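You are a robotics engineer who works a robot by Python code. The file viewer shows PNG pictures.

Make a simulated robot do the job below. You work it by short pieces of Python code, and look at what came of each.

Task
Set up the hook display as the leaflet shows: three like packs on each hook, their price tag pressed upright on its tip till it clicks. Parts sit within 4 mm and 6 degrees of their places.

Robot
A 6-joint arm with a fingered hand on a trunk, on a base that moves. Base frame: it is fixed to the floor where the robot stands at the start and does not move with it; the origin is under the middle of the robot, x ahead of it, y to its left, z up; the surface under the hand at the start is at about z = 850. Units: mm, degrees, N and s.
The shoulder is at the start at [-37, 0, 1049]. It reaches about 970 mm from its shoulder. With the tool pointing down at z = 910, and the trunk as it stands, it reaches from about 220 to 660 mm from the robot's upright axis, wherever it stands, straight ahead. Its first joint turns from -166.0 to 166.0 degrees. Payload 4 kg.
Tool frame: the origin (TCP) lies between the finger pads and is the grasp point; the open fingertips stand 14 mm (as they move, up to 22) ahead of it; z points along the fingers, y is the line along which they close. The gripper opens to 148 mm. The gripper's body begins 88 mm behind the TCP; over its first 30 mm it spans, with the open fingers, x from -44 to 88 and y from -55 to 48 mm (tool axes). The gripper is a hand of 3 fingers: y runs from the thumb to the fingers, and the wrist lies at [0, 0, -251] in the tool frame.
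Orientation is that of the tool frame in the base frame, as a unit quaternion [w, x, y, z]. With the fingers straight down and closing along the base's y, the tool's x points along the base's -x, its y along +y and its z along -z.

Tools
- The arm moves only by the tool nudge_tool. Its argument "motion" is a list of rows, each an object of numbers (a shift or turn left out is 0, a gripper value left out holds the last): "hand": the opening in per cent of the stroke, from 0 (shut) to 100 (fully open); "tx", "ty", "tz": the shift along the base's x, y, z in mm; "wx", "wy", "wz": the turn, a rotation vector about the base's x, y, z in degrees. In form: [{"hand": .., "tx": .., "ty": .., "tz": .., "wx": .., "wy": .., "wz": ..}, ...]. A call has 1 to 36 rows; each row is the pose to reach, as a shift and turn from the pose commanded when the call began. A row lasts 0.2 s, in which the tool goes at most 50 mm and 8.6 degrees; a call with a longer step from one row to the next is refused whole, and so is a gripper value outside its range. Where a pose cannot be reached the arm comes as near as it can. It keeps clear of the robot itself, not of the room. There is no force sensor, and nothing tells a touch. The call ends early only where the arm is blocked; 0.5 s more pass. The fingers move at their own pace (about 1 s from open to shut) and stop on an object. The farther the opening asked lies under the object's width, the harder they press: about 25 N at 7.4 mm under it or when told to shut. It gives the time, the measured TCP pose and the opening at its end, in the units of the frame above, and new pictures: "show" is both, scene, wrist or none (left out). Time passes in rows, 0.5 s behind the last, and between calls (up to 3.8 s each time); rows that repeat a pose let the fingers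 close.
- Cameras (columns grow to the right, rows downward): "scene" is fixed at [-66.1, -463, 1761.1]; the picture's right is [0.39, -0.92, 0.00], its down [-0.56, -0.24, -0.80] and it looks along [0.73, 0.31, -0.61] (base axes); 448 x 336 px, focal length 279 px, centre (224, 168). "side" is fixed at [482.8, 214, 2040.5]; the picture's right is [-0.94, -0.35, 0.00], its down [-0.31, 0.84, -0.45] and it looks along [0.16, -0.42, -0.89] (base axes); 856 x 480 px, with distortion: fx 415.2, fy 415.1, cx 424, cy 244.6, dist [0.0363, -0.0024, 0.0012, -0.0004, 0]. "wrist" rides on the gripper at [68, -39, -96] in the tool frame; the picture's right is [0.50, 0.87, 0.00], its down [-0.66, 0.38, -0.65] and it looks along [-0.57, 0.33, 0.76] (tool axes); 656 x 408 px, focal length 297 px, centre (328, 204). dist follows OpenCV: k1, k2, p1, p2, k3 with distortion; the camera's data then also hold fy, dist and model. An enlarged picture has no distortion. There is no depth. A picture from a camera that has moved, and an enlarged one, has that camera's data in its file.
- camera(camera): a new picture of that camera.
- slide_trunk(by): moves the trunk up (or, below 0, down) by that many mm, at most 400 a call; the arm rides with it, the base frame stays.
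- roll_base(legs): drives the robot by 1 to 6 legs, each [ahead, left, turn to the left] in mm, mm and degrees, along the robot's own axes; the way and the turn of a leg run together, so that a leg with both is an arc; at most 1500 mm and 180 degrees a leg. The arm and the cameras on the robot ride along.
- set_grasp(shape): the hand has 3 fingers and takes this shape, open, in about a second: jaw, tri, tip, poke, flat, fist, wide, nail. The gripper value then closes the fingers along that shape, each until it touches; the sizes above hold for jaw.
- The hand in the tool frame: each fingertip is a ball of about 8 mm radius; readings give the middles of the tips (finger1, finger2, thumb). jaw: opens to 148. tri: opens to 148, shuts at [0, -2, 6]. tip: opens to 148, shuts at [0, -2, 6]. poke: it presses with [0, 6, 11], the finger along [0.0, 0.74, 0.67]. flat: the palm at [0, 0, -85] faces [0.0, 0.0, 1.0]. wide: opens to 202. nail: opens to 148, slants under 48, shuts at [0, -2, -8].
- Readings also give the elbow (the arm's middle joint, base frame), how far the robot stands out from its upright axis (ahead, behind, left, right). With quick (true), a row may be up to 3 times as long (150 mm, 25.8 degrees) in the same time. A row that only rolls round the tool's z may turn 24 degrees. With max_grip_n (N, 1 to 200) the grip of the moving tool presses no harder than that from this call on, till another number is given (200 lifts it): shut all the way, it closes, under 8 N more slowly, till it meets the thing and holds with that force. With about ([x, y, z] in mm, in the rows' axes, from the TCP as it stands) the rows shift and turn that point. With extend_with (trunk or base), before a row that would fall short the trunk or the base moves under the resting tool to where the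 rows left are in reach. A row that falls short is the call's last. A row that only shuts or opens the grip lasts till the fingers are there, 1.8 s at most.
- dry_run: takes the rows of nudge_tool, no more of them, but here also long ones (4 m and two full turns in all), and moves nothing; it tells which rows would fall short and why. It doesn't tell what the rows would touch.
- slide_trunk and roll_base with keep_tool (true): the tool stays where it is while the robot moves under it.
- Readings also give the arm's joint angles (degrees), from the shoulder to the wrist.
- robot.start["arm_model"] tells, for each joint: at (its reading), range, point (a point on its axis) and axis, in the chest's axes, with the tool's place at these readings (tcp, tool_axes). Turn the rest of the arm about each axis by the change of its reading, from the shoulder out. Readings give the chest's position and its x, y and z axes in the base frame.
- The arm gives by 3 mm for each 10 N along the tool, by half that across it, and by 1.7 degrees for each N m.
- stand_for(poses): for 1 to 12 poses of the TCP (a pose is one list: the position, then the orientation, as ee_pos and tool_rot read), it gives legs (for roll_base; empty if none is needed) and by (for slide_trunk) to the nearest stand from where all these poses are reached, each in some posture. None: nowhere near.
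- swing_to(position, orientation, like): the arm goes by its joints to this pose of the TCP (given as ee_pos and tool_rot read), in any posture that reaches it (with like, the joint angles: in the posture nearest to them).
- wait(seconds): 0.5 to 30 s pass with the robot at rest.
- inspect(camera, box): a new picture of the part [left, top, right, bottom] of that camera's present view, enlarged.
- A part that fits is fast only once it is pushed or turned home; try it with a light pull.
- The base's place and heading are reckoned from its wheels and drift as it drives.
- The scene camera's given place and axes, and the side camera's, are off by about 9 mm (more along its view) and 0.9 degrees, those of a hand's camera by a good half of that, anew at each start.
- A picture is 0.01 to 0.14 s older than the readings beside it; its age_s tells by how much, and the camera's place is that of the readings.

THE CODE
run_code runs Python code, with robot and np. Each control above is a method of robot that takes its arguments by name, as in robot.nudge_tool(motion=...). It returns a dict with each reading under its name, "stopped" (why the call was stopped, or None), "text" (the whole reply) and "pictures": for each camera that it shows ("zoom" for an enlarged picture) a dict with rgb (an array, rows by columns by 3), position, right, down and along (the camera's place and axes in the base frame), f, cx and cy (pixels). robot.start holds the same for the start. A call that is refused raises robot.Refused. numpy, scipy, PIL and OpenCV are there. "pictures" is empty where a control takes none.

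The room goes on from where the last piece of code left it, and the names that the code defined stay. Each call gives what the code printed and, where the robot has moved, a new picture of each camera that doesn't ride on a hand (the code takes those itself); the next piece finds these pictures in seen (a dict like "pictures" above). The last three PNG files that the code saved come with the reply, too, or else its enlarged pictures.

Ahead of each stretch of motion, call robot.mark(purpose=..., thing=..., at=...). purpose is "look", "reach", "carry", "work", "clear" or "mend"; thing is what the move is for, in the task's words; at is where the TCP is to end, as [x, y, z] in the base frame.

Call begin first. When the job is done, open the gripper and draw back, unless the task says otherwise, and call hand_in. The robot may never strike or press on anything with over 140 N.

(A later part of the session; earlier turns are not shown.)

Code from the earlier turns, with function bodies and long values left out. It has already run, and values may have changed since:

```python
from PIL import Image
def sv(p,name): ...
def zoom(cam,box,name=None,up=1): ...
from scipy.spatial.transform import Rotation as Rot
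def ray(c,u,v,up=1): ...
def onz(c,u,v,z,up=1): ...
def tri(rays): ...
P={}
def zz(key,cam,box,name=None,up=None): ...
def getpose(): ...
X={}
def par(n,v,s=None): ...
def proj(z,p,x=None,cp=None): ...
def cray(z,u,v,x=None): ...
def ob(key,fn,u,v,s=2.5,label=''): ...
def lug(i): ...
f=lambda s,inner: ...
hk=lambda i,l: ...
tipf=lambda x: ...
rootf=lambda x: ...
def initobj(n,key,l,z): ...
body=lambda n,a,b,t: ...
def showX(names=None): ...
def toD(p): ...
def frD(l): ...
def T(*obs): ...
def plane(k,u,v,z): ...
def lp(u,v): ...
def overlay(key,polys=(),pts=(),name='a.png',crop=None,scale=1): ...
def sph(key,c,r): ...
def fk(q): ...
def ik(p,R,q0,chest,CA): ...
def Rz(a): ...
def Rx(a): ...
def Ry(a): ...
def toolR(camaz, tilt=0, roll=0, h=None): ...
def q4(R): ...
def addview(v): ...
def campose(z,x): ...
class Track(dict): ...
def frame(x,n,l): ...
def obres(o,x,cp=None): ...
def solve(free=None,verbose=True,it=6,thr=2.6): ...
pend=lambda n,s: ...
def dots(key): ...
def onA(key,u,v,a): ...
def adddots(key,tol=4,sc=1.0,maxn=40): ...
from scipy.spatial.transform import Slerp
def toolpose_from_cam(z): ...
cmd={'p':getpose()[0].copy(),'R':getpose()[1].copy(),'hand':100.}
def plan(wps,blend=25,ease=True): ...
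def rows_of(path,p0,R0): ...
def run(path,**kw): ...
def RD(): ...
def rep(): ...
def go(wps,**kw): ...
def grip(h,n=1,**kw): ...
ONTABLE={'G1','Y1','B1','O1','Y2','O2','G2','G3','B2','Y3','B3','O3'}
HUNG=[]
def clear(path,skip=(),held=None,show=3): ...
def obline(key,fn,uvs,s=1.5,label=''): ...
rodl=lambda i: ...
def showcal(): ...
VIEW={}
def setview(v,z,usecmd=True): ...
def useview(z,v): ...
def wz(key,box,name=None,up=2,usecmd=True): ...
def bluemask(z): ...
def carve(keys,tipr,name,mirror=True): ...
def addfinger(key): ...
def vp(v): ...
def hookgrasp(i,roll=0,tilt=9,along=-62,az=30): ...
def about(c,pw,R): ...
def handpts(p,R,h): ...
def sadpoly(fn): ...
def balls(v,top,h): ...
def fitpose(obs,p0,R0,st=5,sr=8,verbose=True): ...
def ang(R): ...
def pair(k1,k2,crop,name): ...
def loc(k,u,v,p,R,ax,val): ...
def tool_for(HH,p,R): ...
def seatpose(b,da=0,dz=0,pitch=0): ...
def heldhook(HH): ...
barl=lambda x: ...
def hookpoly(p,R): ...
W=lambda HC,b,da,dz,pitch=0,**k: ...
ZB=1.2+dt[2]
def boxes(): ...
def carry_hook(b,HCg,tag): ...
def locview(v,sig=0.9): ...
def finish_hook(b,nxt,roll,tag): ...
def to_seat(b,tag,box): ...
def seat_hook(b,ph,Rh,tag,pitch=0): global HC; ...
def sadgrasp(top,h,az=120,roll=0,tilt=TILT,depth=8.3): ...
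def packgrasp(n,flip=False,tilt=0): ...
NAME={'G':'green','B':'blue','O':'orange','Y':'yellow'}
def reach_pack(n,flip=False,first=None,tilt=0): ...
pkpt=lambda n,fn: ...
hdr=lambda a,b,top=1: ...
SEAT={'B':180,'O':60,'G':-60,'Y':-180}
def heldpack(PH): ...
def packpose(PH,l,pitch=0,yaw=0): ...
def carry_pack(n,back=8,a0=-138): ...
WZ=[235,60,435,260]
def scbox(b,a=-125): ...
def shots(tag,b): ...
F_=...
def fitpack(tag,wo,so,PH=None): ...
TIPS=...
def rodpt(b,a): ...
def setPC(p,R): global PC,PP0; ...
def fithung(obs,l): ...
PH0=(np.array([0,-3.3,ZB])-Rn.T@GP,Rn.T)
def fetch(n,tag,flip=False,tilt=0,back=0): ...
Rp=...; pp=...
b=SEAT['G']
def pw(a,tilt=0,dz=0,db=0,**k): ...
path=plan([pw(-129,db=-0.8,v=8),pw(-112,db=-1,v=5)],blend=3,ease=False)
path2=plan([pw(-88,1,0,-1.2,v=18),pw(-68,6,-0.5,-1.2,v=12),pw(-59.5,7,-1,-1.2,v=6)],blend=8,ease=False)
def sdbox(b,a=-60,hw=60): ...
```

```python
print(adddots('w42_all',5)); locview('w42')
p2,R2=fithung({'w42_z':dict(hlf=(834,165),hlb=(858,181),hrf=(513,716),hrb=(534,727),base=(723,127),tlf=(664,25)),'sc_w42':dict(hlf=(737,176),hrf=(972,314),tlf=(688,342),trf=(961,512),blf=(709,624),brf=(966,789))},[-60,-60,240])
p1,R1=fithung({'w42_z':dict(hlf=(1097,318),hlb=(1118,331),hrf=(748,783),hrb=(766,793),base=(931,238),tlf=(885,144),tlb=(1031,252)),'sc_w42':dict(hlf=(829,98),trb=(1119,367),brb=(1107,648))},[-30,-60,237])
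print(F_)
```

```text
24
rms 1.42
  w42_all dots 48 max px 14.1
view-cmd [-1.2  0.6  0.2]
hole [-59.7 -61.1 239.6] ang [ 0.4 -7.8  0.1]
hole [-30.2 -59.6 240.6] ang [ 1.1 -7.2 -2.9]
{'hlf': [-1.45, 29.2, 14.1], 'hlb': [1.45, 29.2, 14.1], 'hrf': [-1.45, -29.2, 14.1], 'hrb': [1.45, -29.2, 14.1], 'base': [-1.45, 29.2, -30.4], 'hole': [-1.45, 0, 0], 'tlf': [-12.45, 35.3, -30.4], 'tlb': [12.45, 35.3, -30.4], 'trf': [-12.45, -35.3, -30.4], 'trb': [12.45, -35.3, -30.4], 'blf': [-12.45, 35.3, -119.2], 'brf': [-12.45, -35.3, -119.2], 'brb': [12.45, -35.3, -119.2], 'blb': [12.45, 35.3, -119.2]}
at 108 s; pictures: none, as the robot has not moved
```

```python
print(X['dot_a']); 
for k in ('brb','blb','trb','hrb'): print(k,toD(p1+R1@F_[k]))
zz('sc_tmp','scene',[245,180,275,215],'a.png')
def pfit(obs,l):
    p,R=fitpose([(k,F_[f_],uv,2.5) for k,d in obs.items() for f_,uv in d.items()],frD(l),RD(),st=10,sr=15,verbose=True); print('hole',toD(p),'ang',ang(R)); return p,R
_=pfit({'w42_z':dict(hlf=(1097,318),hlb=(1118,331),hrf=(748,783),hrb=(766,793),base=(931,238),tlf=(885,144),tlb=(1031,252)),'sc_w42':dict(hlf=(829,98),trb=(1119,367),brb=(1107,648))},[-30,-60,237])
```

```text
52.034517825892294
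brb [ -4.7 -93.5 123.1]
blb [ -1.2 -23.  124.7]
trb [-15.8 -94.9 211.2]
hrb [-32.  -89.  254.1]
res [-0.1 -0.3  0.1  0.7 -0.3 -0.6  1.  -0.6 -3.  -0.1  0.6  0.8  0.5  0.7
  0.6 -0.8 -1.7 -0.4 -0.3 -1.2] sd [0.2 0.1 0.3 0.2 0.2 0.3]
hole [-30.2 -59.6 240.6] ang [ 1.1 -7.2 -2.9]
at 108 s; pictures: a.png
```

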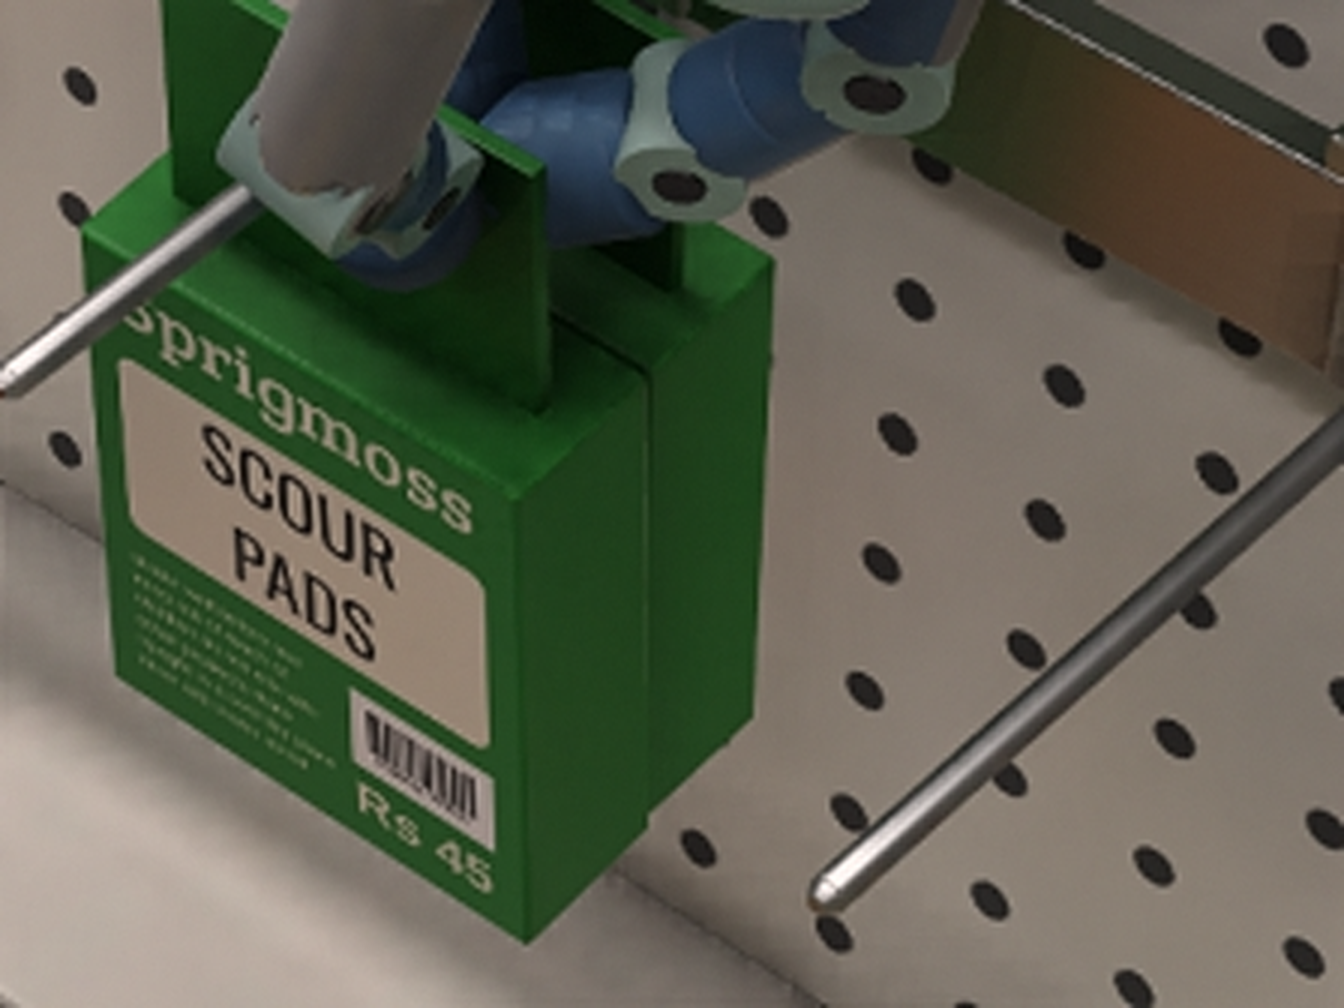

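```python
def letgo(h=15,da=1.5,db=-1,rise=24):
    p0=cmd['p'].copy(); R0=cmd['R']
    path=[(p0+RD()@[da*.5,db*.4,0],R0,h*1.0),(p0+RD()@[da,db*.6,1],R0,float(h)),(p0+RD()@[da,db,6],R0,float(h)),(p0+RD()@[da*.7,db*1.3,15],R0,float(h)),(p0+RD()@[0,db*1.5,rise],R0,float(h))]
    return [(p0,R0,float(h))]+path
path=letgo(); clear(path,show=4)
robot.mark(purpose='clear',thing='green pack',at=list(map(float,path[-1][0])))
run(path); HUNG.append(('G2',-60,-60))
wz('w43_z',[200,30,560,330],'a.png'); wz('w43_all',[0,0,656,408]); zz('sc_w43','scene',scbox(b),'b.png')
z=P['w40p_z']; Image.fromarray(z['rgb']).resize((z['rgb'].shape[1]*2,z['rgb'].shape[0]*2),Image.LANCZOS).save('c.png')
```

```text
rows 6 clear [('rod', (2.3, 1, 0)), ('shelf', (2.4, 2, 51)), ('G1Hh', (4.8, 2, 16)), ('leaf', (23.0, 3, 51))]
t 110.1 D [-56.  -80.8 272.6] err [ 1.1 -1.   0.9] rot [-0.1 -0.   0.2] gap 23.8 [[16.8, 9.2, 5.4], [-15.9, 9.2, 6.8], [0.2, -20.1, 6.6]] q [15.0, 27.2, 0.0, 52.7, 21.6, 88.6, -17.5]
at 110 s; pictures: scene, side, a.png, b.png, c.png
```

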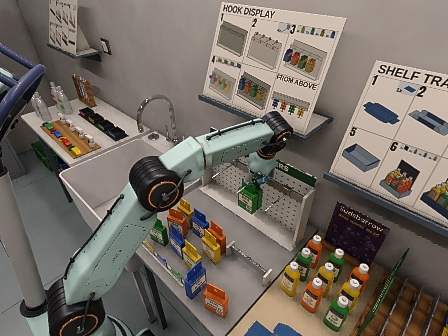

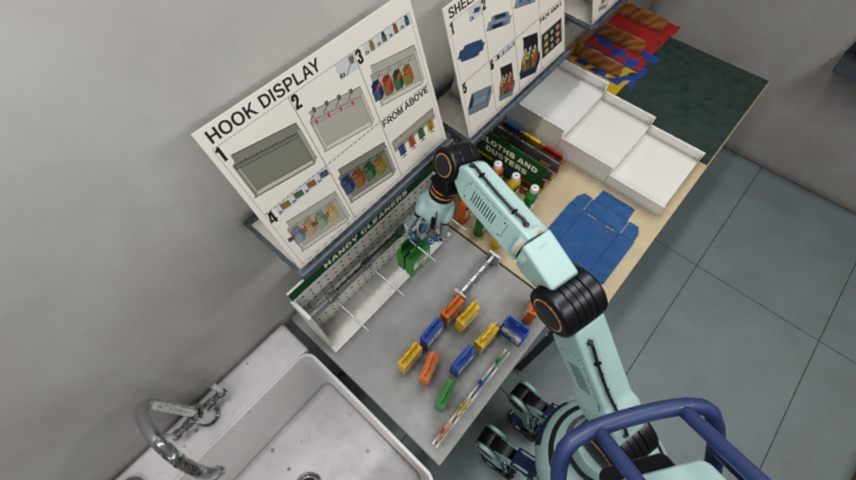

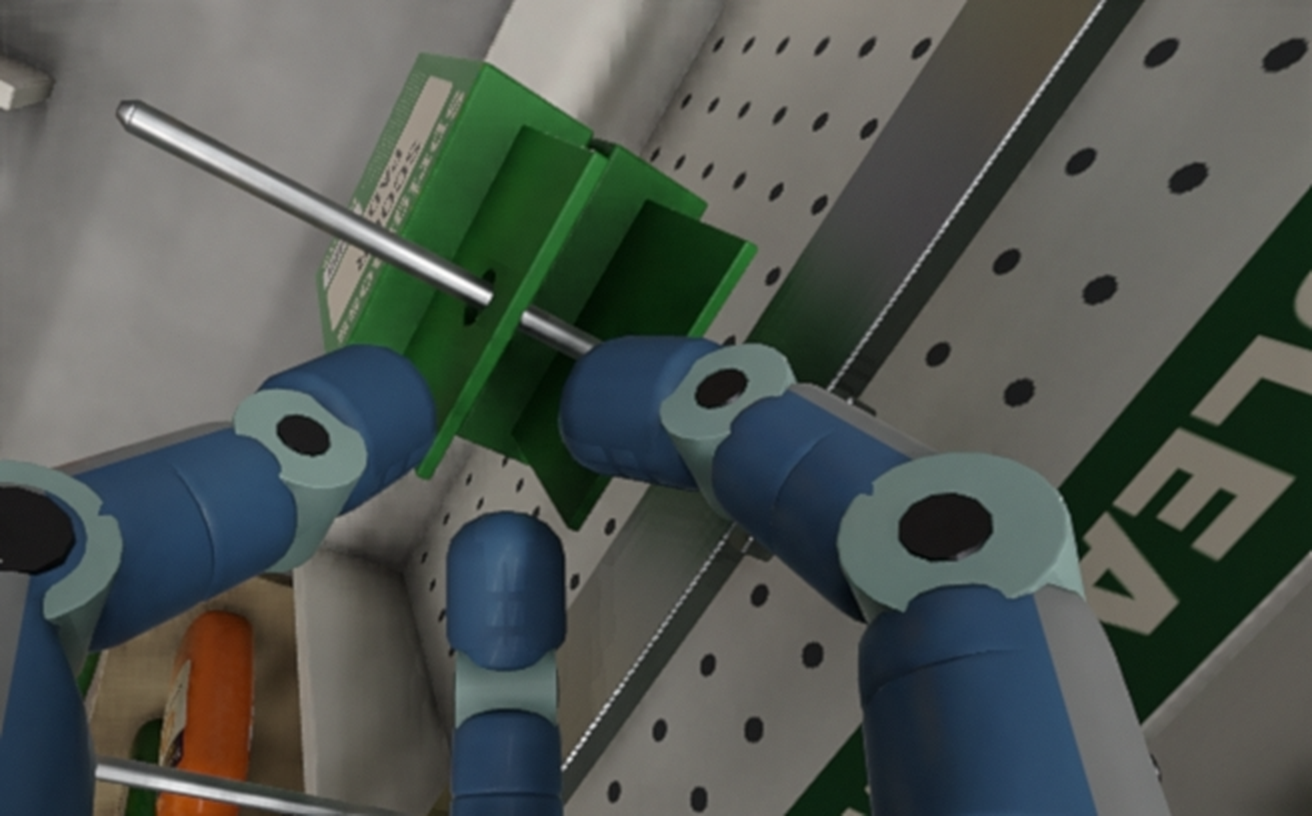

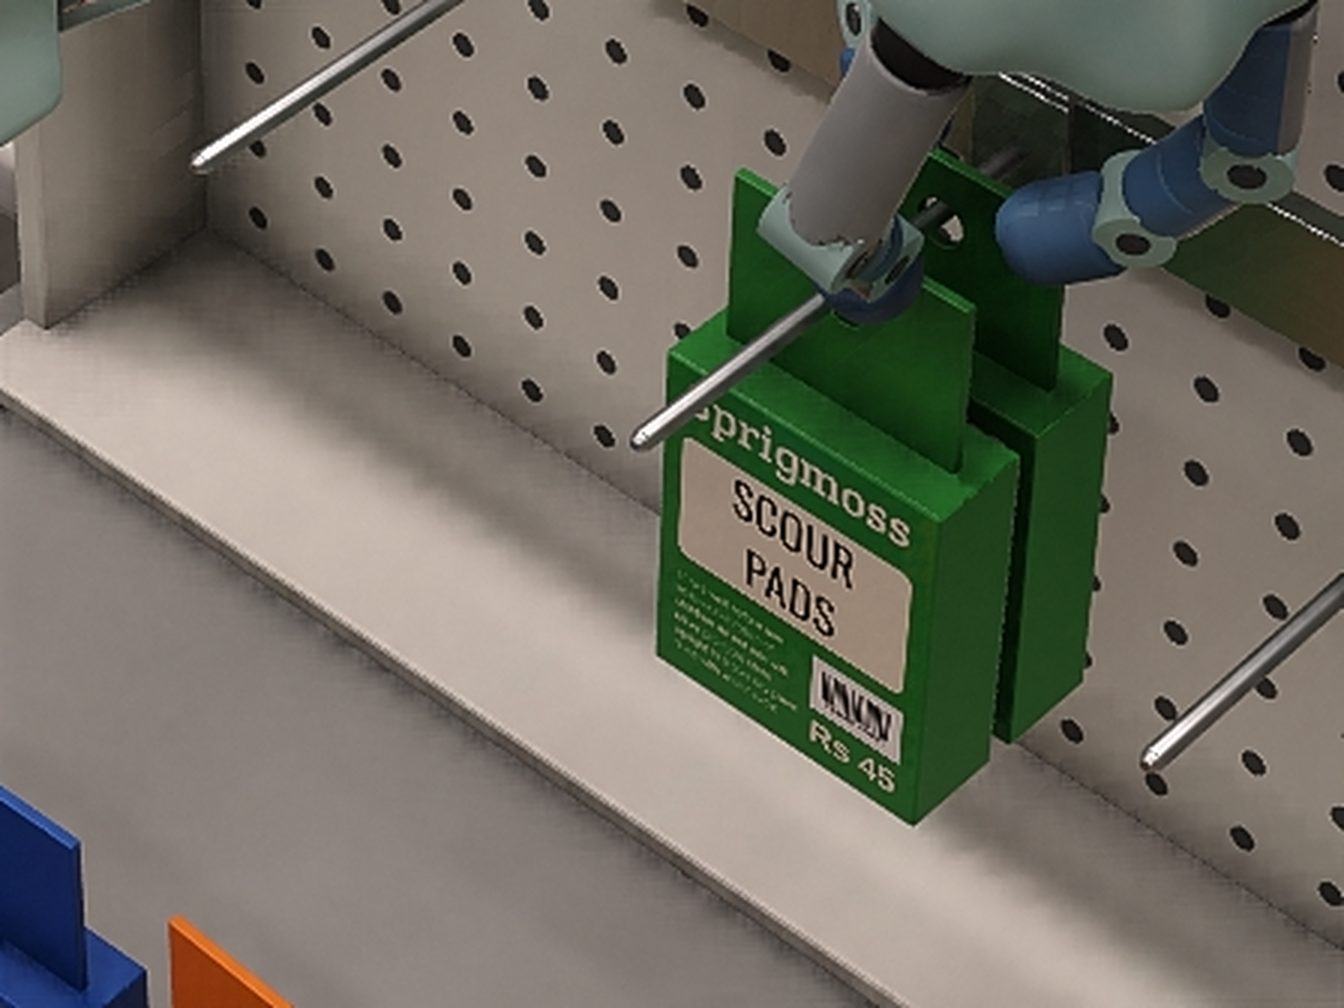

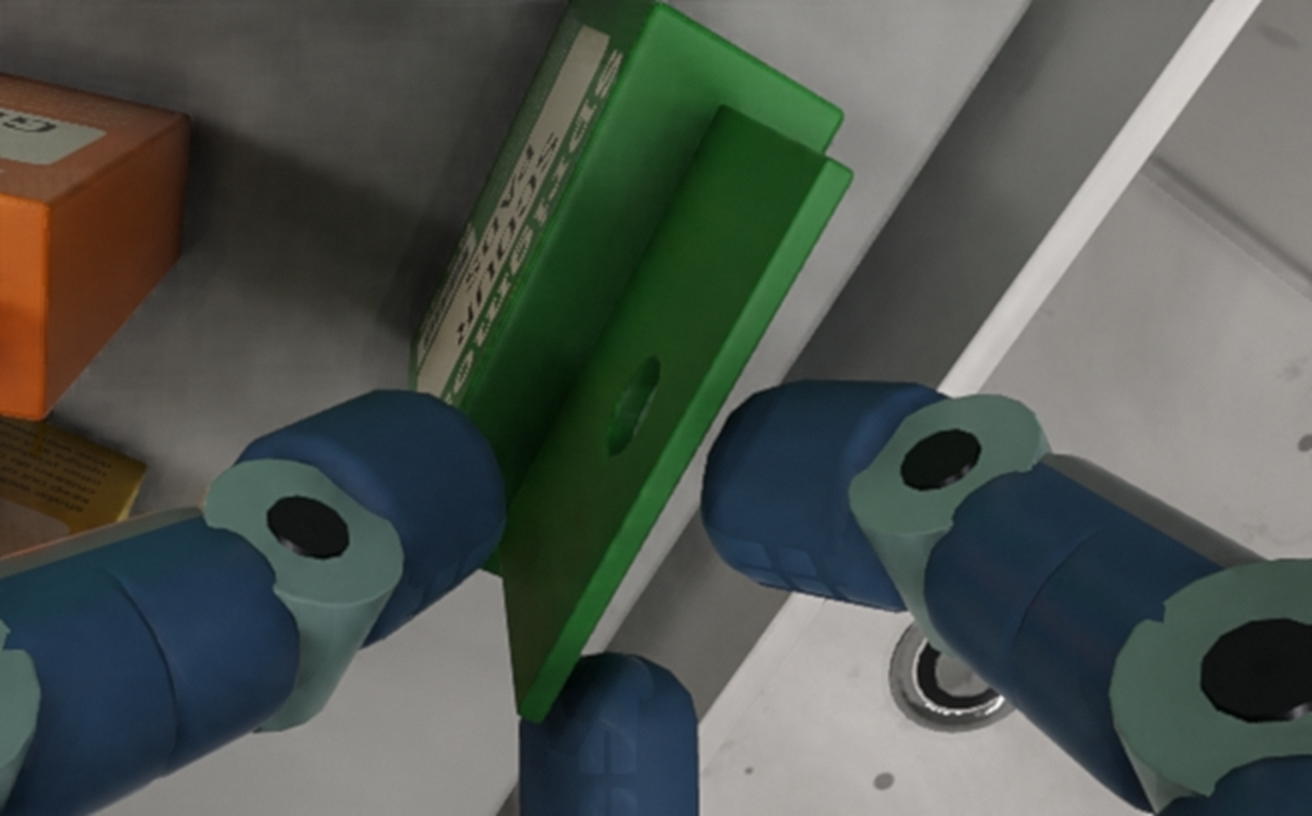

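```python
print(adddots('w43_all',3)); locview('w43')
p2,R2=pfit({'w43_z':dict(hlf=(593,150),hlb=(609,160),hrf=(416,472),hrb=(429,479),base=(523,125),tlf=(485,62),blf=(420,53)),'sc_w43':dict(hlf=(736,175),hrf=(971,312),tlf=(666,353),trf=(942,523),blf=(656,656),brf=(915,826),brb=(988,761),trb=(1019,459))},[-60,-60,240])
p1,R1=pfit({'w43_z':dict(hlf=(745,240),hlb=(758,248),hrb=(577,529),base=(645,200),tlf=(617,146),tlb=(708,206)),'sc_w43':dict(trb=(1112,376),brb=(1082,680),brf=(1011,743),trf=(1037,436))},[-30,-60,237])
print(rodpt(b,-30),rodpt(b,-60))
```

```text
23
rms 0.18
view-cmd [-0.6  0.3 -0.3]
res [-0.6  1.3 -0.9  1.2  0.6 -0.4  1.3 -0.9 -1.6 -0.1  0.4  0.7  0.1  0.2
 -0.3  0.5 -2.1 -0.1  1.3  0.1 -0.7 -0.8  0.3 -0.  -0.8 -0.1 -0.3 -0.2
 -0.3 -1. ] sd [0.2 0.1 0.3 0.2 0.2 0.3]
hole [-61.  -60.8 238.7] ang [ 0.9 -1.1  0.4]
res [-0.1  0.5 -0.3  0.6  0.7 -0.2 -0.6 -0.2  0.5 -0.  -0.2 -0.3 -0.2 -0.5
  0.6 -0.1 -0.2 -0.  -0.9  0.4] sd [0.4 0.2 0.6 0.2 0.3 0.4]
hole [-30.  -59.7 239.6] ang [-0.1 -1.5 -0.2]
[-30.  -60.  241.1] [-60.  -60.  240.3]
at 110 s; pictures: none, as the robot has not moved
```

```python
import time,cv2
from scipy import ndimage as ndi
PBOX=[(np.array([0,0,(14.1-30.4)/2]),np.array([1.45,29.2,(14.1+30.4)/2])),(np.array([0,0,(-30.4-119.2)/2]),np.array([12.45,35.3,(119.2-30.4)/2]))]
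def boxedges(BX,step=2.5):
    pts=[];dirs=[]
    for c,h in BX:
        for ax in range(3):
            o=[i for i in range(3) if i!=ax]
            if h[ax]<3: continue
            for s1 in (-1,1):
                for s2 in (-1,1):
                    for t in np.linspace(-h[ax]+1,h[ax]-1,max(3,int(2*h[ax]/step))):
                        q=c.astype(float).copy(); q[ax]+=t; q[o[0]]+=s1*h[o[0]]; q[o[1]]+=s2*h[o[1]]; pts.append(q); dirs.append(np.eye(3)[ax])
    return np.array(pts),np.array(dirs)
PE=boxedges(PBOX)
th=np.linspace(0,2*np.pi,16,endpoint=False)
def rayhit(o,pts,c,h):
    d=pts-o; d=np.where(np.abs(d)<1e-9,1e-9,d); t1=(c-h-o)/d; t2=(c+h-o)/d
    tn=np.minimum(t1,t2).max(1); tf=np.maximum(t1,t2).min(1); return (tn<tf)&(tn<1)&(tf>0)
def gradimg(key,sig):
    z=P[key]; im=z['rgb'].astype(np.float32); im=np.log(im+12)
    g=cv2.GaussianBlur(im,(0,0),sig); return np.dstack([cv2.Sobel(g,cv2.CV_32F,1,0,ksize=3)/8,cv2.Sobel(g,cv2.CV_32F,0,1,ksize=3)/8])*sig*2.5
def visible(key,p,R,E,BX,hand=None,others=()):
    z=P[key]; o,Rc=campose(z,X); ol=R.T@(o-p); ok=np.ones(len(E[0]),bool)
    for c,h in BX: ok&=~rayhit(ol,E[0],c,h-0.08)
    W=p+E[0]@R.T
    for (p_,R_,BX_) in others:
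        for c,h in BX_: ok&=~rayhit(R_.T@(o-p_),(W-p_)@R_,c,h+1.5)
    if hand is not None:
        cs,rs=handpts(*hand); keep=np.linalg.norm(cs-o,axis=1)>rs+5; cs,rs=cs[keep],rs[keep]
        d=W-o; L=np.linalg.norm(d,axis=1); u=d/L[:,None]; t=np.clip((cs-o)@u.T,0,L[None]); dist=np.linalg.norm(o+t[...,None]*u[None]-cs[:,None],axis=2)
        ok&=(dist>rs[:,None]+2.5).all(0)
    uv=proj(z,W)/z['up']; H_,W_=z['rgb'].shape[:2]; ok&=(uv[:,0]>12)&(uv[:,0]<W_-12)&(uv[:,1]>12)&(uv[:,1]<H_-12)
    return ok
def edgefit(keys,p0,R0,E=PE,BX=PBOX,hand=None,others=(),sd=(2.5,2.5,2,2,2,2),seed=0,draw=None,wts=None):
    rng=np.random.default_rng(seed); V={}
    for k in keys:
        ok=visible(k,p0,R0,E,BX,hand,others); z=P[k]; cp=campose(z,X); W=p0+E[0][ok]@R0.T
        uv=proj(z,W,cp=cp); t=proj(z,W+E[1][ok]@R0.T,cp=cp)-uv; n=np.c_[-t[:,1],t[:,0]]/np.linalg.norm(t,axis=1)[:,None]
        pxmm=z['f']/np.linalg.norm(p0-cp[0]); V[k]=(E[0][ok],n,cp,pxmm)
    sd=np.array(sd,float)
    def score(xs,G):
        Rs=R0@Rot.from_rotvec(np.radians(xs[:,3:])).as_matrix(); ps=p0+xs[:,:3]@R0.T; s=0
        for i,k in enumerate(keys):
            L,n,cp,_=V[k]
            if not len(L): continue
            z=P[k]; uv=proj(z,ps[:,None]+np.einsum('nij,mj->nmi',Rs,L),cp=cp)/z['up']-0.5
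            g=[cv2.remap(G[k][...,j*3:j*3+3].copy(),uv[...,0].astype(np.float32),uv[...,1].astype(np.float32),cv2.INTER_LINEAR) for j in (0,1)]
            m=np.linalg.norm(g[0]*n[None,:,:1]+g[1]*n[None,:,1:],axis=2); s=s+(wts[i] if wts else 1)*np.sqrt(m/(m+0.5)+1e-4).mean(1)
        return s/len(keys)
    mu=np.zeros(6); C=np.diag(sd**2)
    for mm,its in ((0.7,5),(0.35,6),(0.18,8)):
        G={k:gradimg(k,max(1.0,mm*V[k][3])) for k in keys}
        for _ in range(its):
            xs=rng.multivariate_normal(mu,C,900); s=score(xs,G)-0.002*((xs/sd)**2).sum(1); e=xs[np.argsort(-s)[:60]]
            C=0.75*((e-mu).T@(e-mu))/len(e)+0.25*C; mu=e.mean(0)
    p=p0+R0@mu[:3]; R=R0@Rot.from_rotvec(np.radians(mu[3:])).as_matrix()
    print('edgefit score',np.round(score(mu[None],G),3),'n',[len(V[k][0]) for k in keys],'shift',np.round(mu,1),'->',toD(p),ang(R))
    if draw:
        ims=[]
        for k in keys:
            z=P[k]; im=np.ascontiguousarray(z['rgb']).copy(); s_=640/im.shape[1]; im=cv2.resize(im,None,fx=s_,fy=s_,interpolation=cv2.INTER_AREA if s_<1 else cv2.INTER_CUBIC)
            for u in proj(z,p+V[k][0]@R.T)/z['up']*s_-0.5: cv2.circle(im,(int(u[0]*16),int(u[1]*16)),16,(255,0,255),-1,cv2.LINE_AA,4)
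            ims.append(im)
        H_=max(i.shape[0] for i in ims); Image.fromarray(np.hstack([np.pad(i,((0,H_-i.shape[0]),(0,0),(0,0))) for i in ims])).save(draw)
    return p,R
t0=time.time(); pv,Rv=vp('w40')
_=edgefit(['w40_z','sc_w40'],pv+Rv@PH0[0],Rv@PH0[1],hand=(pv,Rv,3),draw='a.png'); print(time.time()-t0,'manual -137.7 -62.3 239.6 / -3 -1.4 -1.3')
pv,Rv=vp('w42'); _=edgefit(['w42_z','sc_w42'],pv+Rv@PH0[0],Rv@PH0[1],hand=(pv,Rv,3),draw='b.png'); print('manual -59.7 -61.1 239.6 / .4 -7.8 .1')
pv,Rv=vp('w43'); _=edgefit(['w43_z','sc_w43'],frD([-59,-60,237]),RD(),hand=(pv,Rv,15)); print('manual -61 -60.8 238.7 / .9 -1.1 .4')
pv,Rv=vp('w40p'); _=edgefit(['w40p_z'],frame(X,'G2',[0,0,X['hole_z']]),Rz(X['G2_h']),hand=(pv,Rv,17),sd=(2.5,2.5,.7,.2,.2,2),draw='c.png')
```

```text
edgefit score [0.7] n [145, 225] shift [ 2.  -2.7 -1.4 -2.5 -1.3 -0.8] -> [-137.1  -62.   238.2] [-2.7 -1.3 -0.7]
3.654690742492676 manual -137.7 -62.3 239.6 / -3 -1.4 -1.3
edgefit score [0.6] n [145, 259] shift [ 1.2 -2.8  0.4 -2.6 -0.6 -1.2] -> [-59.7 -61.2 239.4] [ 0.3 -7.5  0.3]
manual -59.7 -61.1 239.6 / .4 -7.8 .1
edgefit score [0.7] n [207, 275] shift [-2.  -0.7  1.7  0.6 -0.9  0.5] -> [-61.  -60.7 238.7] [ 0.6 -0.9  0.5]
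manual -61 -60.8 238.7 / .9 -1.1 .4
edgefit score [0.7] n [163] shift [ 0.7 -1.8  0.4  0.2 -0.2  0.2] -> [-300.3  215.3  119.6] [ 0.3  0.  93.4]
at 110 s; pictures: a.png, b.png, c.png
```

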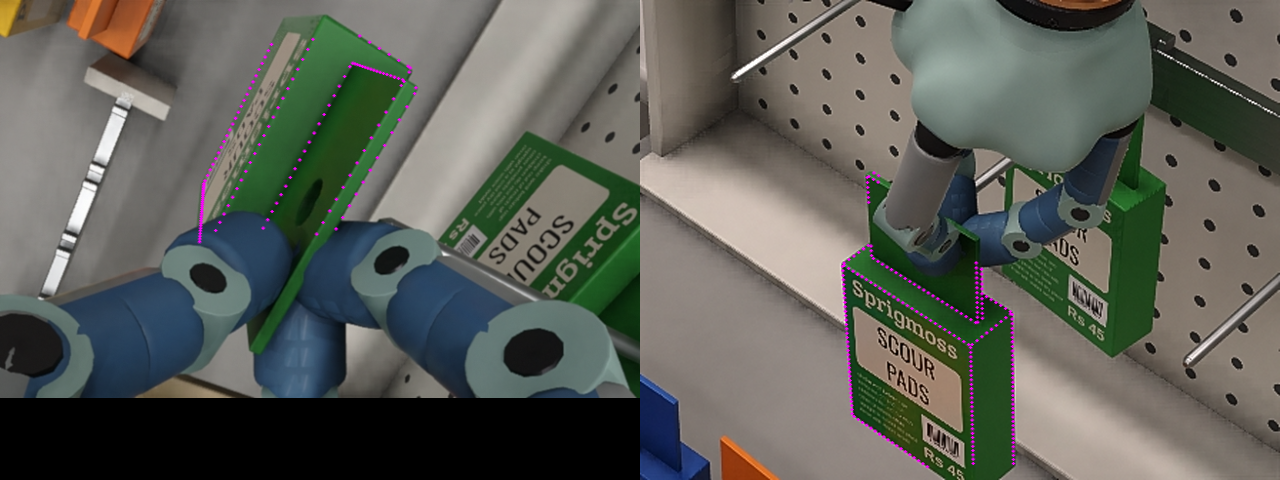

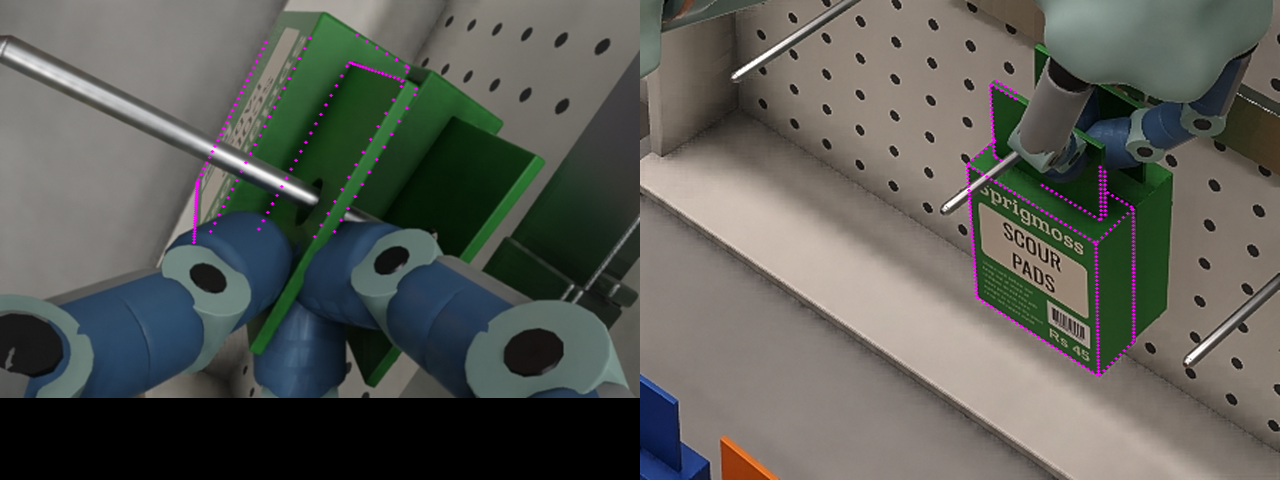

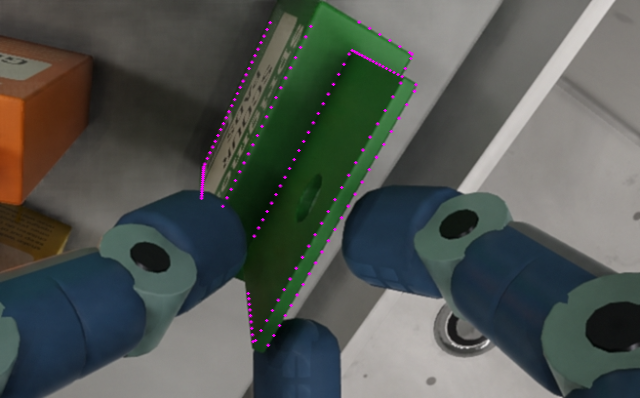

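```python
hp=np.c_[0*th-1.45,5.4*np.cos(th),5.4*np.sin(th)]; hd=np.c_[0*th,-np.sin(th),np.cos(th)]
PE=(np.vstack([PE[0],hp,hp*[-1,1,1]]),np.vstack([PE[1],hd,hd]))
def camfull(cam):
    return {**P['sc_34'],'f':278.9,'cx':224,'cy':168,'up':1} if cam=='scene' else {**P['sd_34'],'f':415.2,'cx':424,'cy':244.6,'up':1}
def zbox(cam,p,hw=None):
    u,v=proj(camfull(cam),p); hw=hw or (37 if cam=='scene' else 70); hh=hw*(0.75 if cam=='scene' else 0.56); return [u-hw,v-hh,u+hw,v+hh]
def tpose(n): return frame(X,n,[0,0,X['hole_z']]),Rz(X[n+'_h'])
import matplotlib
NEW={}
for n in sorted(ONTABLE):
    p0,R0=tpose(n); zz('t_sc','scene',zbox('scene',p0-[0,0,50])); zz('t_sd','side',zbox('side',p0-[0,0,50]))
    oth=[tpose(m)+(PBOX,) for m in ONTABLE if m!=n]; print(n,end=' ')
    NEW[n]=edgefit(['t_sc','t_sd'],p0,R0,E=PE,others=oth,sd=(1.5,1.5,.3,.1,.1,1.5),draw='a.png' if n=='G3' else 'b.png' if n=='Y2' else None)
```

```text
Traceback (most recent call last):
  File "code84", line 8, in <module>
    import matplotlib
ModuleNotFoundError: No module named 'matplotlib'
at 110 s; pictures: none, as the robot has not moved
```

```python
NEW={}
for n in sorted(ONTABLE):
    p0,R0=tpose(n); zz('t_sc','scene',zbox('scene',p0-[0,0,50])); zz('t_sd','side',zbox('side',p0-[0,0,50]))
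    oth=[tpose(m)+(PBOX,) for m in ONTABLE if m!=n]; print(n,end=' ')
    NEW[n]=edgefit(['t_sc','t_sd'],p0,R0,E=PE,others=oth,sd=(1.5,1.5,.3,.1,.1,1.5),draw='a.png' if n=='G3' else 'b.png' if n=='Y2' else None)
```

```text
B1 edgefit score [0.7] n [251, 343] shift [-0.   0.3 -0.   0.   0.  -0.7] -> [-204.8   47.1  119.2] [0.  0.  2.2]
B2 edgefit score [0.7] n [280, 352] shift [-0.4  0.3 -0.1  0.  -0.  -0.1] -> [-314.7   47.2  119.1] [ 0.  -0.  -1.9]
B3 edgefit score [0.7] n [320, 258] shift [ 0.  -0.2 -0.1  0.  -0.  -0.2] -> [-370.1 -110.1  119.1] [ 0.   0.  92.4]
G3 edgefit score [0.6] n [329, 353] shift [-0.2 -0.  -0.1  0.   0.  -0.6] -> [-334.6  144.5  119.1] [ 0.   0.  12.6]
O1 edgefit score [0.7] n [268, 332] shift [ 0.1 -0.1 -0.1 -0.  -0.  -0.6] -> [-204.6  -41.1  119.2] [-0. -0. -2.]
O2 edgefit score [0.7] n [298, 353] shift [-0.   0.6 -0.1  0.  -0.  -0.1] -> [-260.3  122.4  119.1] [ 0.  -0.  18.1]
O3 edgefit score [0.6] n [327, 349] shift [ 0.1  0.  -0.3 -0.  -0.   0.2] -> [-371.1 -204.2  118.9] [-0.  -0.  16.1]
Y1 edgefit score [0.7] n [238, 350] shift [-0.3 -0.1 -0.1  0.  -0.  -0.8] -> [-204.7  134.7  119.1] [ 0.  -0.   2.1]
Y2 edgefit score [0.7] n [329, 350] shift [-0.2 -0.  -0.1  0.   0.  -0.3] -> [-248.4  -55.3  119.1] [ 0.   0.  -2.8]
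Y3 edgefit score [0.7] n [243, 328] shift [-0.1  0.3 -0.2  0.   0.  -0.4] -> [-323.9  -41.2  119. ] [ 0.   0.  -1.3]
at 110 s; pictures: a.png, b.png
```

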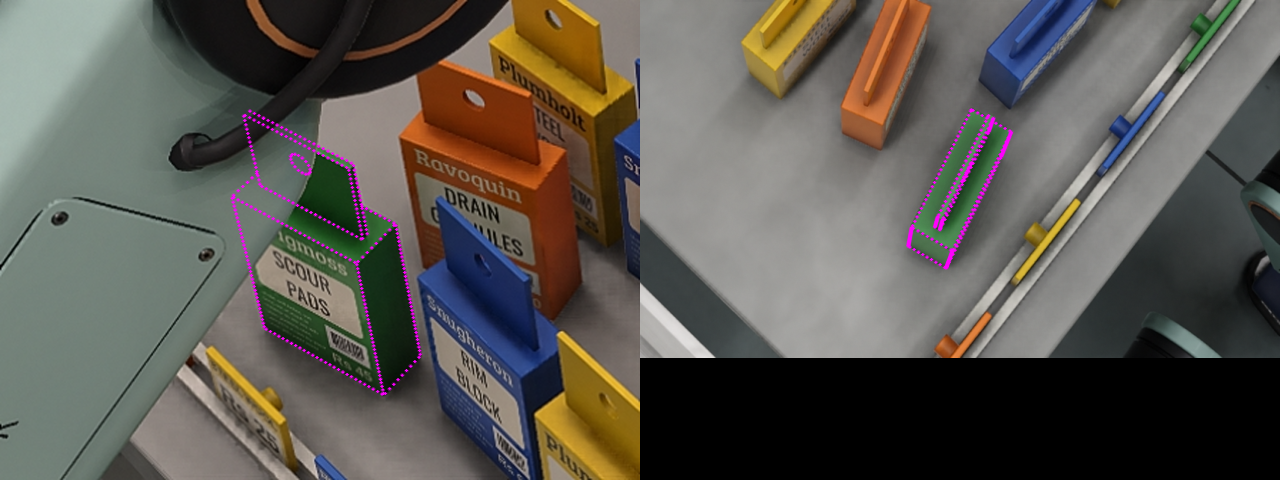

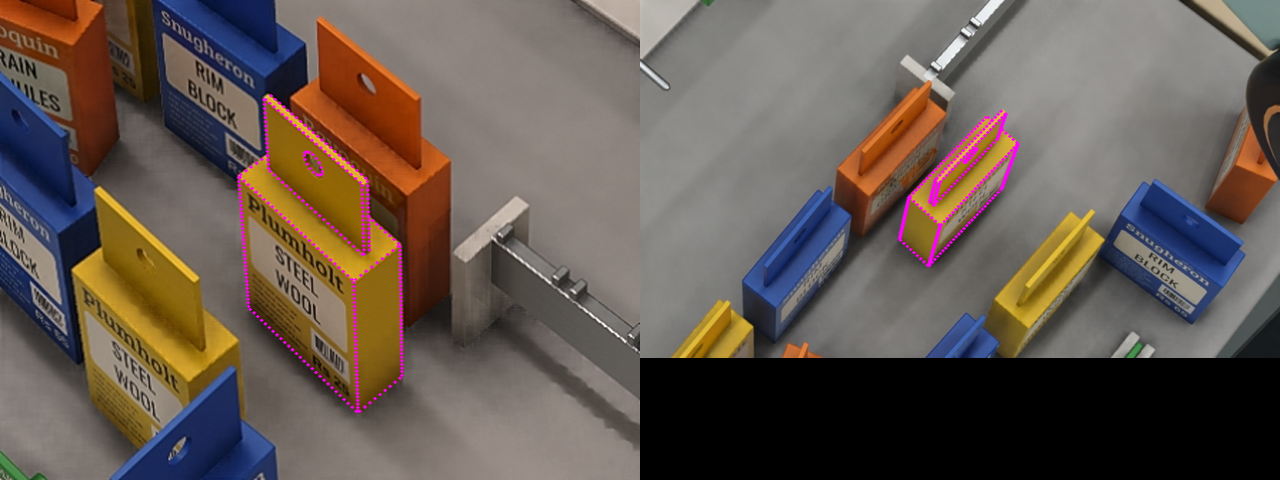

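```python
for n,(p,R) in NEW.items():
    X[n+'_x'],X[n+'_y']=float(p[0]),float(p[1]); X[n+'_h']=float(np.degrees(np.arctan2(R[1,0],R[0,0])))
WZ2=[WZ[0]-10,WZ[1]-22,WZ[2]+25,WZ[3]+0]
print(WZ,WZ2)
def hungpose(h): return frD([h[1],h[2],rodpt(h[2],h[1])[2]-1.5]),RD()@Ry(-1.2),PBOX
def balls(tag,p,R):
    pv,Rv=vp(tag)
    return [np.round(R.T@(pv+Rv@(t+2*np.array([np.cos(np.radians(az)),np.sin(np.radians(az)),0])+[0,0,ZB-6])-p),1) for t,az in zip(VIEW[tag]['tips'],(30,150,270))]
def shots(tag,b,a=-125):
    wz(tag+'_z',WZ2); wz(tag+'_all',[0,0,656,408]); zz('sc_'+tag,'scene',zbox('scene',frD([a,b,195]))); zz('sd_'+tag,'side',zbox('side',frD([a,b,195])))
def fitheld(tag,PH,draw='a.png',side=False,hand=3):
    if adddots(tag+'_all',3.5)>=5: locview(tag)
    pv,Rv=vp(tag); keys=[tag+'_z','sc_'+tag]+(['sd_'+tag] if side else [])
    p,R=edgefit(keys,pv+Rv@PH[0],Rv@PH[1],E=PE,hand=(pv,Rv,hand))
    p,R=edgefit(keys,p,R,E=PE,hand=(pv,Rv,hand),sd=(1.2,1.2,1.5,1,1,1),draw=draw,seed=1)
    print('balls',balls(tag,p,R)); return p,R
def fetch(n,tag,flip=False,tilt=0,back=0,first=None):
    pg,Rg=packgrasp(n,flip,tilt); g=toD(pg); s=toD(cmd['p'])
    mid=Slerp([0,1],Rot.from_matrix([cmd['R'],Rg]))([0.25,0.9]).as_matrix()
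    first=first or [dict(p=frD([min(s[0]-30,-165),s[1]+0.25*(g[1]-s[1]),s[2]+6]),R=mid[0],blend=40),dict(p=frD([min(g[0],-175),g[1],225]),R=mid[1],hand=17,blend=50)]
    reach_pack(n,flip,first,tilt)
    wz(tag+'p_z',WZ2); pv,Rv=vp(tag+'p'); p0,R0=tpose(n); R0=R0@Rz(180 if flip else 0)
    p,R=edgefit([tag+'p_z'],p0,R0,E=PE,hand=(pv,Rv,17),sd=(2,2,.7,.2,.2,1),draw='c.png')
    e=R0.T@((pv-p)-(pg-p0)); print('hand off by',e)
    if abs(e[1])>1.8:
        if abs(e[1])>5: print('check'); return
        run([(cmd['p']-R0[:,1]*e[1],cmd['R'],15.)])
    r=grip(0,max_grip_n=8)
    if not 0.3<r['finger_gap']<8: print('odd gap'); wz(tag+'q_z',WZ2,'a.png'); return
    run(carry_pack(n,back=back)); shots(tag,SEAT[n[0]])
    return fitheld(tag,PH0)
pp,Rp=fetch('G3','w44')
```

```text
[235, 60, 435, 260] [225, 38, 460, 260]
rows 13 clear [('G2Hh', (8.6, 0, 16)), ('B2h', (14.0, 12, 23)), ('rod', (19.4, 1, 16)), ('shelf', (24.2, 0, 50))]
t 113.0 D [-326.4  126.1  129.7] err [ 0.6 -0.6  1. ] rot [ 0.1 -0.   0.1] gap 25.7 [[18.3, 9.7, 6.4], [-17.0, 9.9, 5.8], [-0.2, -20.7, 6.4]] q [-14.3, -4.1, 0.0, 123.8, 16.2, 51.1, -8.9]
edgefit score [0.6] n [221] shift [ 0.7 -1.   0.1  0.1 -0.3 -0.2] -> [-333.7  143.7  119.3] [ 0.1 -0.3 12.3]
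hand off by [-0.4  1.2  0.2]
t 114.3 D [-327.4  126.9  129.6] err [-0.3  0.2  0.9] rot [0.1 0.  0.3] gap 2.3 [[6.7, 3.9, 6.1], [-7.0, 4.3, 6.6], [-0.2, -13.1, 6.0]] q [-14.3, -4.1, 0.0, 123.8, 16.2, 51.0, -8.9]
rows 13 clear [('rod', (3.3, 12, 0)), ('O1h', (14.5, 8, 70)), ('Y2h', (19.6, 7, 67)), ('B1h', (25.5, 7, 55))]
t 117.8 D [-135.   -80.2  247.2] err [-0.3 -1.1 -1.2] rot [-0.1  0.1  0. ] gap 2.0 [[5.2, 4.3, 5.1], [-6.2, 4.0, 5.8], [0.3, -9.7, 6.2]] q [15.0, 16.9, 0.0, 72.9, 17.1, 84.6, -17.1]
rms 0.23
view-cmd [-1.4 -0.4 -0.8]
edgefit score [0.7] n [205, 252] shift [ 1.6 -1.4 -0.7 -0.8 -1.8 -1.6] -> [-137.9  -61.8  237.3] [-0.8 -1.7 -1.5]
edgefit score [0.7] n [199, 245] shift [ 0.   0.  -0.1  0.  -0.  -0. ] -> [-137.9  -61.8  237.3] [-0.8 -1.7 -1.5]
balls [array([  7.6, -10.5,   9.9]), array([  7.6, -24.6,   5.2]), array([ -9.3, -17. ,   7.6])]
at 118 s; pictures: scene, side, c.png, a.png
```

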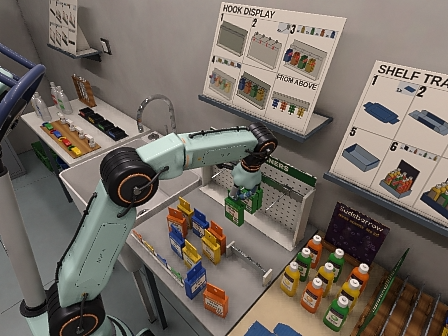

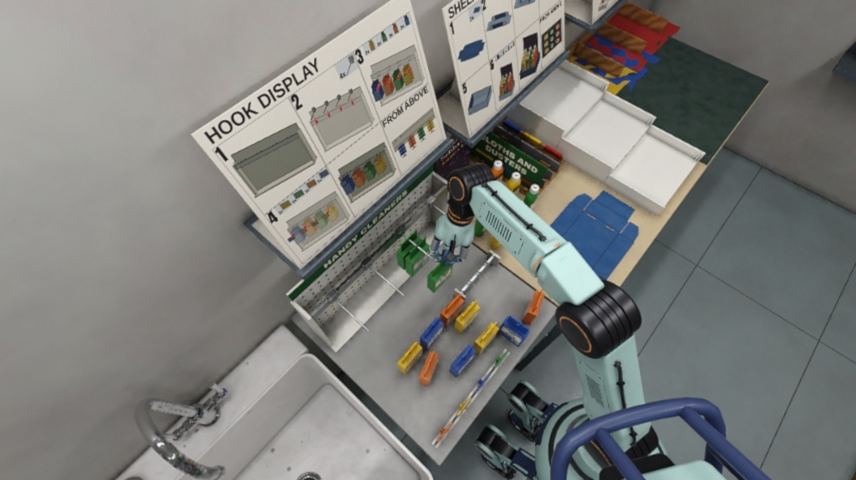

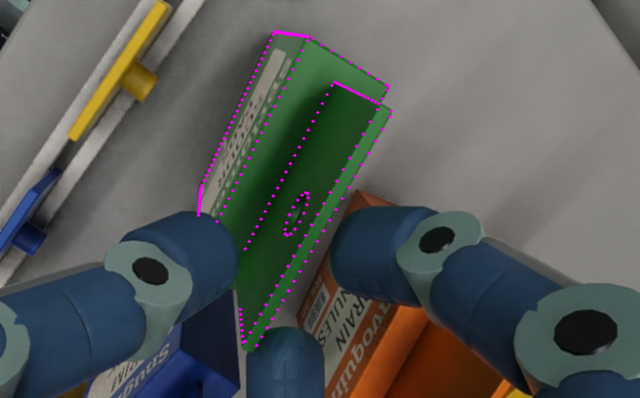

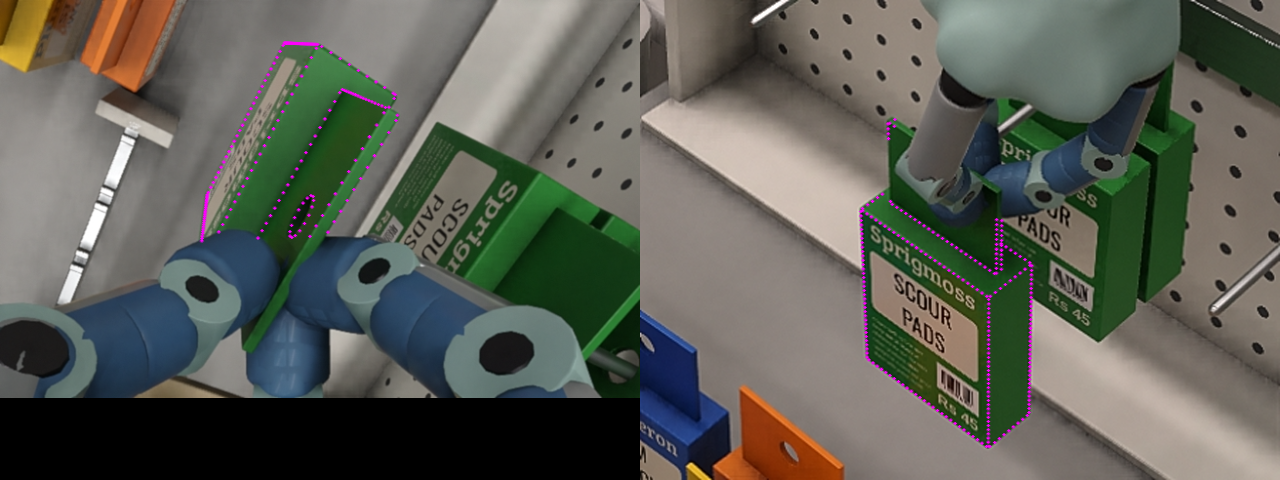

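```python
BIAS=np.array([-1.1,0.3,0])
def slidepath(k,db=-0.6):
    end=[(-29.2,14),(-59.2,7),(-90.3,0)][k]
    w=[pw(-129,db=db,v=8),pw(-113,db=db,v=6)]
    if k==0: w+=[pw(-85,1,0,db,v=18),pw(-40,12,-0.3,db,v=14),pw(end[0],14,-1,db,v=6)]
    if k==1: w+=[pw(-88,1,0,db,v=15),pw(-68,6,-0.5,db,v=12),pw(end[0],7,-1,db,v=6)]
    if k==2: w+=[pw(-98,0,0,db,v=10),pw(end[0],0,-0.8,db,v=6)]
    return plan(w,blend=4,ease=False)
def hang(n,tag0,tag,p,R,db=-0.6):
    global b
    b=SEAT[n[0]]; k=sum(1 for h in HUNG if h[0][0]==n[0])
    e=RD().T@(vp(tag0)[0]-cmd['p'])-BIAS; setPC(p-0.5*RD()@e,R)
    path=slidepath(k,db); m=clear(path,show=4)
    if m<0.3: raise RuntimeError('clearance')
    robot.mark(purpose='carry',thing=NAME[n[0]]+' pack',at=list(map(float,path[-1][0])))
    pv,Rv=vp(tag0); PH=(Rv.T@(p-pv),Rv.T@R)
    run(path); shots(tag,b,-70)
    return fitheld(tag,PH)
p3,R3=hang('G3','w44','w45',pp,Rp)
clear(letgo(),show=4); clear(letgo(12,1.5,-2),show=4)
```

```text
rows 7 clear [('rod', (2.0, 0, 0)), ('shelf', (4.7, 6, 51)), ('G2Hh', (6.7, 6, 19)), ('leaf', (25.0, 6, 51))]
t 119.6 D [-86.7 -78.6 249.1] err [ 0.1 -0.3 -0.2] rot [ 0.   0.  -0.2] gap 2.0 [[5.2, 4.3, 5.1], [-6.2, 4.0, 5.8], [0.3, -9.7, 6.2]] q [13.8, 26.0, 0.0, 57.6, 17.7, 90.4, -15.6]
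rms 0.68
  w45_all dots 36 max px 5.8
view-cmd [-0.6  0.8 -0.2]
edgefit score [0.7] n [199, 262] shift [-0.1  0.   0.3 -0.2  0.1  0.4] -> [-89.6 -59.7 239.4] [-0.1 -1.8  0.3]
edgefit score [0.7] n [197, 262] shift [ 0.  0.  0. -0.  0.  0.] -> [-89.6 -59.7 239.4] [-0.1 -1.8  0.3]
balls [array([  7.6, -10.6,   9.6]), array([  7.5, -24.7,   4.9]), array([ -9.3, -17. ,   7.3])]
rows 6 clear [('rod', (2.1, 1, 0)), ('shelf', (3.3, 2, 51)), ('G2Hh', (4.6, 2, 0)), ('leaf', (23.5, 2, 51))]
rows 6 clear [('rod', (1.6, 0, 0)), ('shelf', (3.3, 2, 51)), ('G2Hh', (5.3, 2, 17)), ('leaf', (23.5, 2, 51))]
at 120 s; pictures: scene, side, a.png
```

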